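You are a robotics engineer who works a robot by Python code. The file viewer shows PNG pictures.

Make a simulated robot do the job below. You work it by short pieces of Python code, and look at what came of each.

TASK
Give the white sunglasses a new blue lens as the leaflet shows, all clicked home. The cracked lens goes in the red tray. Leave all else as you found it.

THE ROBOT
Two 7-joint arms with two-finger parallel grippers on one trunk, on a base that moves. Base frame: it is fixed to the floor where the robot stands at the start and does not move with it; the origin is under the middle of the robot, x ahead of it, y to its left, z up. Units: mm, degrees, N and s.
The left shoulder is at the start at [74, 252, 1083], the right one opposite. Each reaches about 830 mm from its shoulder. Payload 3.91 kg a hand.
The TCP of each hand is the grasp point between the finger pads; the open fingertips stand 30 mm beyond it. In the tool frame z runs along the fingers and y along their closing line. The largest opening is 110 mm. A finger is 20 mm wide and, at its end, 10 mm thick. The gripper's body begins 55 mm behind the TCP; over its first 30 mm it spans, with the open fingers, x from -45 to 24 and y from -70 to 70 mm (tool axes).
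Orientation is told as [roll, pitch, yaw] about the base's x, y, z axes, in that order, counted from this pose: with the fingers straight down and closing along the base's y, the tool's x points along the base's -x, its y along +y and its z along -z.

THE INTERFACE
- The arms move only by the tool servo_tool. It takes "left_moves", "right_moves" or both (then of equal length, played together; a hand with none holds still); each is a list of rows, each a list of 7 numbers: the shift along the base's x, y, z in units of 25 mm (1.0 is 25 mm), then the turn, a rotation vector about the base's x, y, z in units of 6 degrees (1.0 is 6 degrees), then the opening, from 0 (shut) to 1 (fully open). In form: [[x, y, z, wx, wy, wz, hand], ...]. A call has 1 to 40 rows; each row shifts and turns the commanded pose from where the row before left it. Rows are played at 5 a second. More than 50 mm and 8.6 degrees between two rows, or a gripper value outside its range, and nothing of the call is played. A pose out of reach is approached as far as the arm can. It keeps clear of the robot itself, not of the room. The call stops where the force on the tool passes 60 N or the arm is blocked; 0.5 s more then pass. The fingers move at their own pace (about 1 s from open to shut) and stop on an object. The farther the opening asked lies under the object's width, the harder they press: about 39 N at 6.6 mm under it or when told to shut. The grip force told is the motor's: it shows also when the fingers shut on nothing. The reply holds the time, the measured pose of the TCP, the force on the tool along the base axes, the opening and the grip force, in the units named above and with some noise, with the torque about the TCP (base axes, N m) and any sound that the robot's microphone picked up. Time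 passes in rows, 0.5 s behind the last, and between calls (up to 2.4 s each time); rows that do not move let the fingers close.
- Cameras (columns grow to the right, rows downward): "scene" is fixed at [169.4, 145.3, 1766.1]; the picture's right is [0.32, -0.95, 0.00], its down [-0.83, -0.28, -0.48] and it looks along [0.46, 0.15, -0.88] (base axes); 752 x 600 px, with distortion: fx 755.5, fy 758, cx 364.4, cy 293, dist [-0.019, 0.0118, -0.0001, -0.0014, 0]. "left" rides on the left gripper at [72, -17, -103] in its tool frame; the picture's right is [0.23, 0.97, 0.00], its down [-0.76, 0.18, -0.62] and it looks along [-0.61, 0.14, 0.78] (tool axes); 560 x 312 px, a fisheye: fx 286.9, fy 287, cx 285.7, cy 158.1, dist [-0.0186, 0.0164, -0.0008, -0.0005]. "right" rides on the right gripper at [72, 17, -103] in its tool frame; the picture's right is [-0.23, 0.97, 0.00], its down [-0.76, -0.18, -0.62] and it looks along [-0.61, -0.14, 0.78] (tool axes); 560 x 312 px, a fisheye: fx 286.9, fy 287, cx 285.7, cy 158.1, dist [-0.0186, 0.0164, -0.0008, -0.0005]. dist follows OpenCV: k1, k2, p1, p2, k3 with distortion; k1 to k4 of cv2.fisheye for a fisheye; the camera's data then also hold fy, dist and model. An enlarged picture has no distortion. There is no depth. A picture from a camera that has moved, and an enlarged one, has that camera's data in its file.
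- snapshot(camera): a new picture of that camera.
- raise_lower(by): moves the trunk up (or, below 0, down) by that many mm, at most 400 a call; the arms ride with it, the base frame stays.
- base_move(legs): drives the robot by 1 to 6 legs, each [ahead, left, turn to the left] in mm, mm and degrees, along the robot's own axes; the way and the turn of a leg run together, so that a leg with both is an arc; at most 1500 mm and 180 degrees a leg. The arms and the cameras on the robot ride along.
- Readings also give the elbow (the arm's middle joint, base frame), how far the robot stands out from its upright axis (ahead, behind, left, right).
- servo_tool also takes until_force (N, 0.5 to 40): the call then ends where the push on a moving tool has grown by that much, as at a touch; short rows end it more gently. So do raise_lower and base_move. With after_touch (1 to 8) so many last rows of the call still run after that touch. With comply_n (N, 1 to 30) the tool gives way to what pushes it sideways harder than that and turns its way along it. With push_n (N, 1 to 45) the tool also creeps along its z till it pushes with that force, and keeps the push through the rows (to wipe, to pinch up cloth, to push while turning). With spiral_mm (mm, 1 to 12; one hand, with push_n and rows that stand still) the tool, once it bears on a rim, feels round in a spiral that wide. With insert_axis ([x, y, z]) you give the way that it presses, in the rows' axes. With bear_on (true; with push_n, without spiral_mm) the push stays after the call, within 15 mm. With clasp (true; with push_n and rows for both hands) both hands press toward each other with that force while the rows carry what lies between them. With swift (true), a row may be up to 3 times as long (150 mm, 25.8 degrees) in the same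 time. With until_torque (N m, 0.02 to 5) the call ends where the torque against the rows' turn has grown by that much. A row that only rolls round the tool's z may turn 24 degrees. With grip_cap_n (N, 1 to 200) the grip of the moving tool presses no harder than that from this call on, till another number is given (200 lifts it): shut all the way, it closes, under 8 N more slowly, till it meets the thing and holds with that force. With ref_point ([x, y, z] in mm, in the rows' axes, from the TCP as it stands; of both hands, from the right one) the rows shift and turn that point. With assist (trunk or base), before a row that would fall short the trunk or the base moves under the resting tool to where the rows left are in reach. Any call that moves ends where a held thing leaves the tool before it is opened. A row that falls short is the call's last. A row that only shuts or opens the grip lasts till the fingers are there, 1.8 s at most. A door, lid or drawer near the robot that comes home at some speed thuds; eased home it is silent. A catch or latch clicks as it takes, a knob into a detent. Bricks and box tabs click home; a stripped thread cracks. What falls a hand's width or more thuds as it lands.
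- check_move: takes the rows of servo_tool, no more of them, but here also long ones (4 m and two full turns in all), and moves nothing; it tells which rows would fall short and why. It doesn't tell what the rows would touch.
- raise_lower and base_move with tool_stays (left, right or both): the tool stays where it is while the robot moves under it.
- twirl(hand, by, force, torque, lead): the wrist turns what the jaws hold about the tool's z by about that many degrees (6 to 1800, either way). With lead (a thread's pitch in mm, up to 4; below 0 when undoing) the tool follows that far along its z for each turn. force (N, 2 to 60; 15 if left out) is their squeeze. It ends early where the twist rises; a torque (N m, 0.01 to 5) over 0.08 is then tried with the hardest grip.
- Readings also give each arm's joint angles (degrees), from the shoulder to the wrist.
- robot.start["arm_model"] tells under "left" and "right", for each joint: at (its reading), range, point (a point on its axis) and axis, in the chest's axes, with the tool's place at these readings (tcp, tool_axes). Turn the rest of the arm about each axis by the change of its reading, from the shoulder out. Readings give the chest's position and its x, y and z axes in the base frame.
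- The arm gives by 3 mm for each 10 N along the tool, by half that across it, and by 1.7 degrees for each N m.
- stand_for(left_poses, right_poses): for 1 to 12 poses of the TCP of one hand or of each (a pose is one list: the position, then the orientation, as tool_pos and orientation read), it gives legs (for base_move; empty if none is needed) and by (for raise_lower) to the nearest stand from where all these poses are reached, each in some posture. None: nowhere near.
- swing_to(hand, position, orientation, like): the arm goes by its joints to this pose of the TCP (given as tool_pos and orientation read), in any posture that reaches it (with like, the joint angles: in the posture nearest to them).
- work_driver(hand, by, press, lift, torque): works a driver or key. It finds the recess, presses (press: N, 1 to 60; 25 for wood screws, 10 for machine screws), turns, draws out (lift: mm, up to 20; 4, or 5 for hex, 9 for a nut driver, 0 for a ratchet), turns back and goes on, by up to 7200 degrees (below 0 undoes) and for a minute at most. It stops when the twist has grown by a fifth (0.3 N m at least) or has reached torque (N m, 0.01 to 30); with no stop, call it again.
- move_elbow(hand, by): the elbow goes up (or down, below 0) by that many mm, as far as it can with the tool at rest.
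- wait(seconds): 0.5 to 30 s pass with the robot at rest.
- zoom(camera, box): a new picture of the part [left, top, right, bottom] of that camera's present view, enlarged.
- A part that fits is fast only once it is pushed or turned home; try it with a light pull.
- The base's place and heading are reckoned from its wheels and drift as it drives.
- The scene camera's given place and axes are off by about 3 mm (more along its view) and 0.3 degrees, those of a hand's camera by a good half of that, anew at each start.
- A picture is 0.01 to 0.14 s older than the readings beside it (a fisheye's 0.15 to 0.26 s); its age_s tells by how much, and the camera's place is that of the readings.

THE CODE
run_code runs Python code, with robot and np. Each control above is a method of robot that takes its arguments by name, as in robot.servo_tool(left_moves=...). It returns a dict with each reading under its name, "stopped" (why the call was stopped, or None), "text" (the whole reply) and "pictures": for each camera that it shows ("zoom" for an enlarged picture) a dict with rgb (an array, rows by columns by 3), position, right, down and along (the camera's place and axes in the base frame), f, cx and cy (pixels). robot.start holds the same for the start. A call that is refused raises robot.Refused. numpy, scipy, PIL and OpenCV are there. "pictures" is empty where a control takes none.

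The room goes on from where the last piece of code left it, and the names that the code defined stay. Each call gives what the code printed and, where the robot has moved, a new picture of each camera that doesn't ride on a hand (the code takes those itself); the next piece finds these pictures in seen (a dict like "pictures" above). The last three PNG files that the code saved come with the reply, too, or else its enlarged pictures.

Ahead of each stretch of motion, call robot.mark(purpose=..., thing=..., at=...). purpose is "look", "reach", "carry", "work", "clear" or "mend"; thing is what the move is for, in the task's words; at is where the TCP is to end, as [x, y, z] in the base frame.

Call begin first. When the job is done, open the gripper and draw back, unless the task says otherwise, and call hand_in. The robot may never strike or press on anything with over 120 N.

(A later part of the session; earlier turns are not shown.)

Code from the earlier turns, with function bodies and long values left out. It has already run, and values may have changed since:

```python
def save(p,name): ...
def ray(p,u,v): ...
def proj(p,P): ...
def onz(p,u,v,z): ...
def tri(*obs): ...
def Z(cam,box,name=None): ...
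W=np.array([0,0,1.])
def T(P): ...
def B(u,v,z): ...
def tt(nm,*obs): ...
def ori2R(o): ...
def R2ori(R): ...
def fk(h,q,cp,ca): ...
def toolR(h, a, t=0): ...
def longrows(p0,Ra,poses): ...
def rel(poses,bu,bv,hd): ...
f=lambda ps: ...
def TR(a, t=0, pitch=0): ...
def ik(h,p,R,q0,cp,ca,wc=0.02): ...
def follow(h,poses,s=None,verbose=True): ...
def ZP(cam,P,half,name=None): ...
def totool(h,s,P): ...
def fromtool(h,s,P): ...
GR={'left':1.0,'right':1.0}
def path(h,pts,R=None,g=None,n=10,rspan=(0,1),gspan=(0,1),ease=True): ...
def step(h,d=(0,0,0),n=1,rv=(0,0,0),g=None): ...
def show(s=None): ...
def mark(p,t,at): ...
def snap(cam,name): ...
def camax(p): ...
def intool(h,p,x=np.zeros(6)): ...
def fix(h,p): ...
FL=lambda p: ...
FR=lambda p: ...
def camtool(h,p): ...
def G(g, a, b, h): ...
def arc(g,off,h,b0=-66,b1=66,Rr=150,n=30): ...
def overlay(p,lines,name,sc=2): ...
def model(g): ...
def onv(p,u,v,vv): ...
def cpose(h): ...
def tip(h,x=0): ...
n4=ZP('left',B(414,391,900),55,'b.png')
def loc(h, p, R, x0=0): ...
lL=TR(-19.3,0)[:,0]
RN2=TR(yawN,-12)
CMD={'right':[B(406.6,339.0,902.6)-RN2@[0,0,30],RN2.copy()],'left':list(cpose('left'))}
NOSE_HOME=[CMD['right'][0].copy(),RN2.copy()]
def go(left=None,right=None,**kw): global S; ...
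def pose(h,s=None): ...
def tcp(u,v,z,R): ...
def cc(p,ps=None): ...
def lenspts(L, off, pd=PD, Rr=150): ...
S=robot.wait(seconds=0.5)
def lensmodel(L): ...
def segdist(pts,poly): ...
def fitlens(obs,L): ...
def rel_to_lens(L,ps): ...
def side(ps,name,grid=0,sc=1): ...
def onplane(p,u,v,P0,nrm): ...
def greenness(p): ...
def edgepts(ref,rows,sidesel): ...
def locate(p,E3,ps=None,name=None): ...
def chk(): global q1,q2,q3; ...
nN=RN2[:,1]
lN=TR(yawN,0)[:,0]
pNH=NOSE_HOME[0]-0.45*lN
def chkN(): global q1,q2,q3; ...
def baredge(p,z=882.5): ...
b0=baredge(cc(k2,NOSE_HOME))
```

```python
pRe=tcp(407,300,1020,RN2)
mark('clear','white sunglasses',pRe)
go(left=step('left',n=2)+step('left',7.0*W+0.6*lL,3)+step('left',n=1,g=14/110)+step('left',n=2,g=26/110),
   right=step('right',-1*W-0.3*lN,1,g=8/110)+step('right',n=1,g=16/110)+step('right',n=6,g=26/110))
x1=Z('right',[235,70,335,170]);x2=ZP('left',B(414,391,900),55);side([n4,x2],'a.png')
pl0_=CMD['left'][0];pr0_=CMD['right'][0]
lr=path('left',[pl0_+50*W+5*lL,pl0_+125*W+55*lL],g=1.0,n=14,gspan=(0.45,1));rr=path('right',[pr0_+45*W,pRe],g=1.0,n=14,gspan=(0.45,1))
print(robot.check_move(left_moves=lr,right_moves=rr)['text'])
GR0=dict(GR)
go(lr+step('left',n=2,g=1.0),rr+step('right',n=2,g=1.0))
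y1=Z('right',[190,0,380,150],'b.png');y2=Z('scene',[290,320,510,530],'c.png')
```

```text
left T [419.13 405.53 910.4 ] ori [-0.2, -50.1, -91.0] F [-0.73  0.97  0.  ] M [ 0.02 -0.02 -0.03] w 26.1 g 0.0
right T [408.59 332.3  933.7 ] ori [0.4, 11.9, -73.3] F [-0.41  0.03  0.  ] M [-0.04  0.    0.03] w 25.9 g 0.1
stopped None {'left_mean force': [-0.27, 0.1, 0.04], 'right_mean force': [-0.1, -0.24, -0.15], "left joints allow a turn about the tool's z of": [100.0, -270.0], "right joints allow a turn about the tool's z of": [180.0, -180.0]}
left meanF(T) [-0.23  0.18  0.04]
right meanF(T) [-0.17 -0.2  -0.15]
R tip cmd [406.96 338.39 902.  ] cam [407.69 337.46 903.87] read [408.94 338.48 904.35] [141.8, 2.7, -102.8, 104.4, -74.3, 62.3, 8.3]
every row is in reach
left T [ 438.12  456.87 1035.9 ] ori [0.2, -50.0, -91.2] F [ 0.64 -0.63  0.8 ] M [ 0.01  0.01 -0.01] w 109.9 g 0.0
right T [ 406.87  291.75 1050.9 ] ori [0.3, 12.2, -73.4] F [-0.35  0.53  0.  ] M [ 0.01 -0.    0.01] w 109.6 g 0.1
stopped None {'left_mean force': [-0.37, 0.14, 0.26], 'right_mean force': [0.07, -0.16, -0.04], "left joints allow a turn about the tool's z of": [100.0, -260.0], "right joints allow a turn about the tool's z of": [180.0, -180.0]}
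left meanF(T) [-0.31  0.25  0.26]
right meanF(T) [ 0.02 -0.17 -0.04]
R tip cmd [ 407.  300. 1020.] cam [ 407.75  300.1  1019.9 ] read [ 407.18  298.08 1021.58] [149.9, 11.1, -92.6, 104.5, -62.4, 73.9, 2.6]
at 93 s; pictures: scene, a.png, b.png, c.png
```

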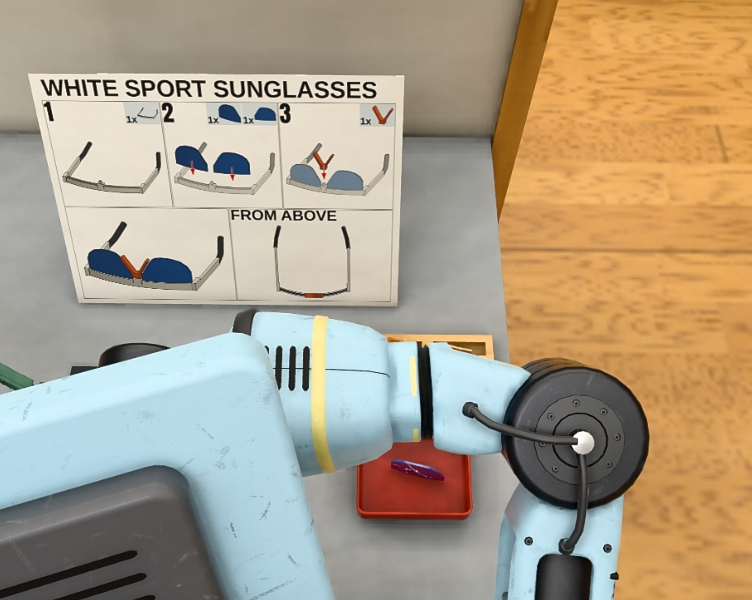

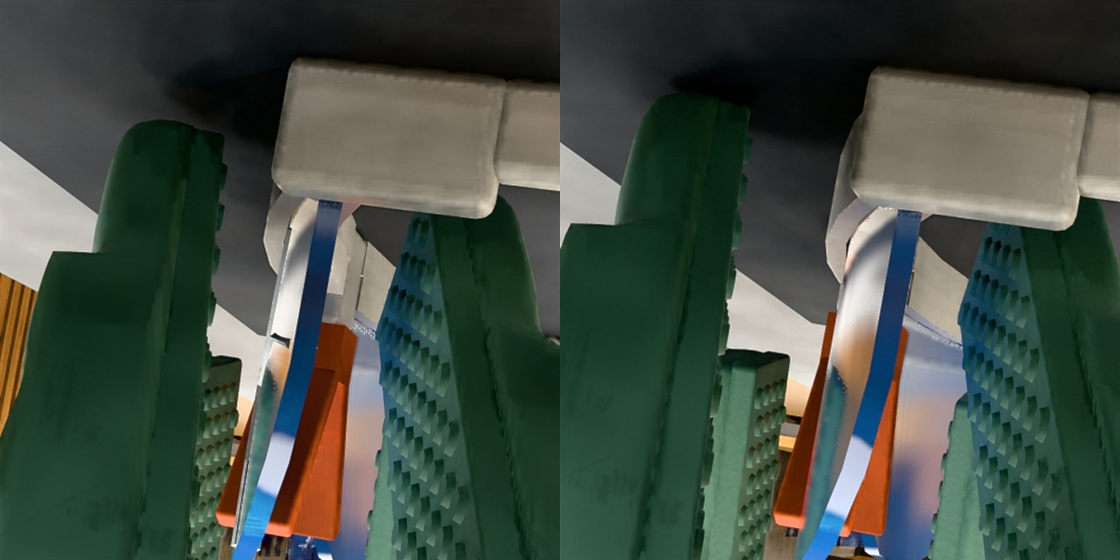

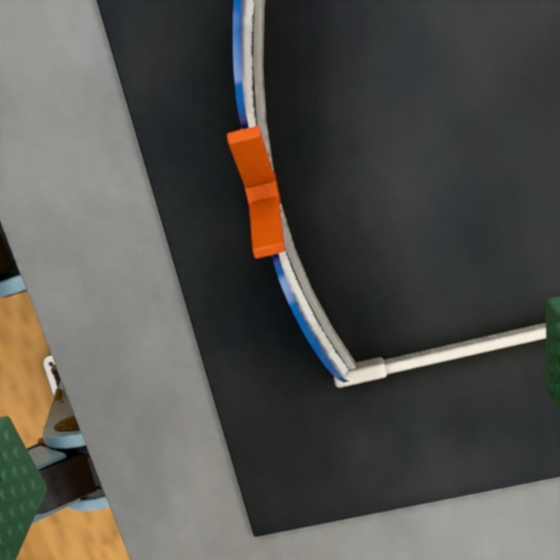

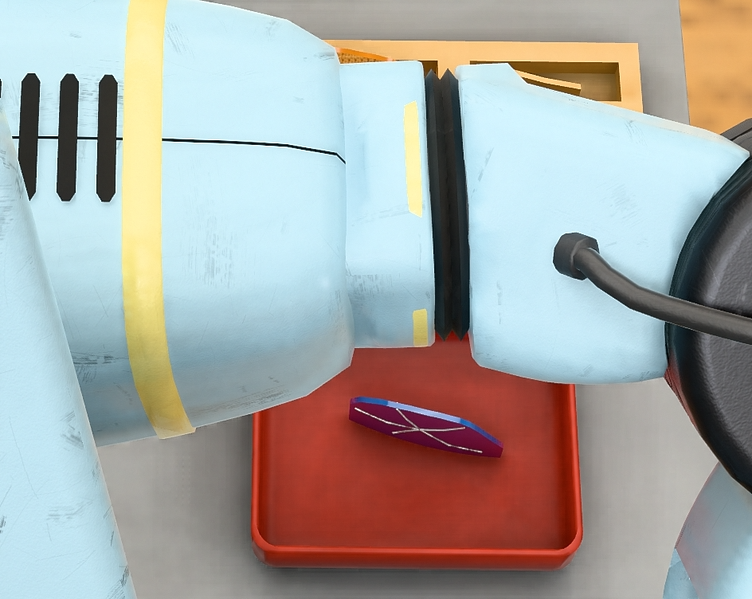

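```python
y3=Z('right',[180,0,480,130],'a.png');y4=Z('left',[200,0,460,10],'b.png');pr=snap('right','c.png')
```

```text
at 93 s; pictures: a.png, b.png, c.png
```

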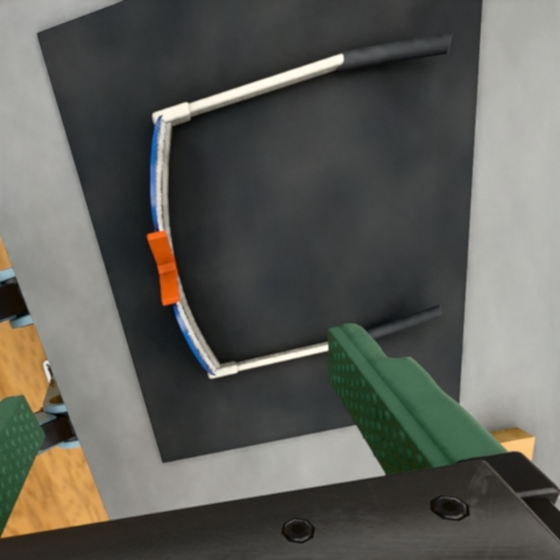

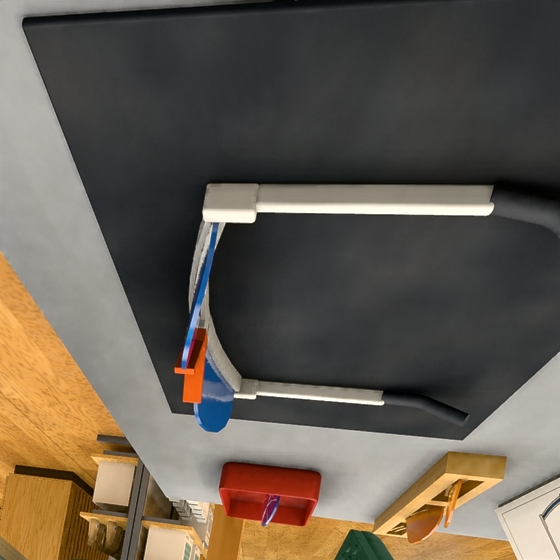

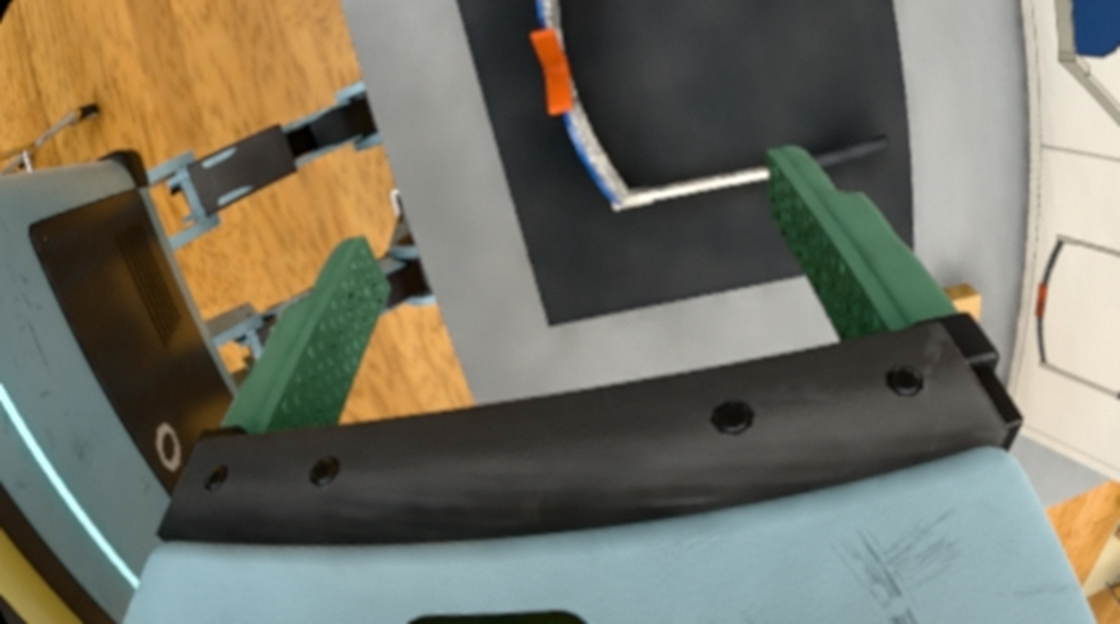

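Request:
hand_in()

```text
Handed in.
```

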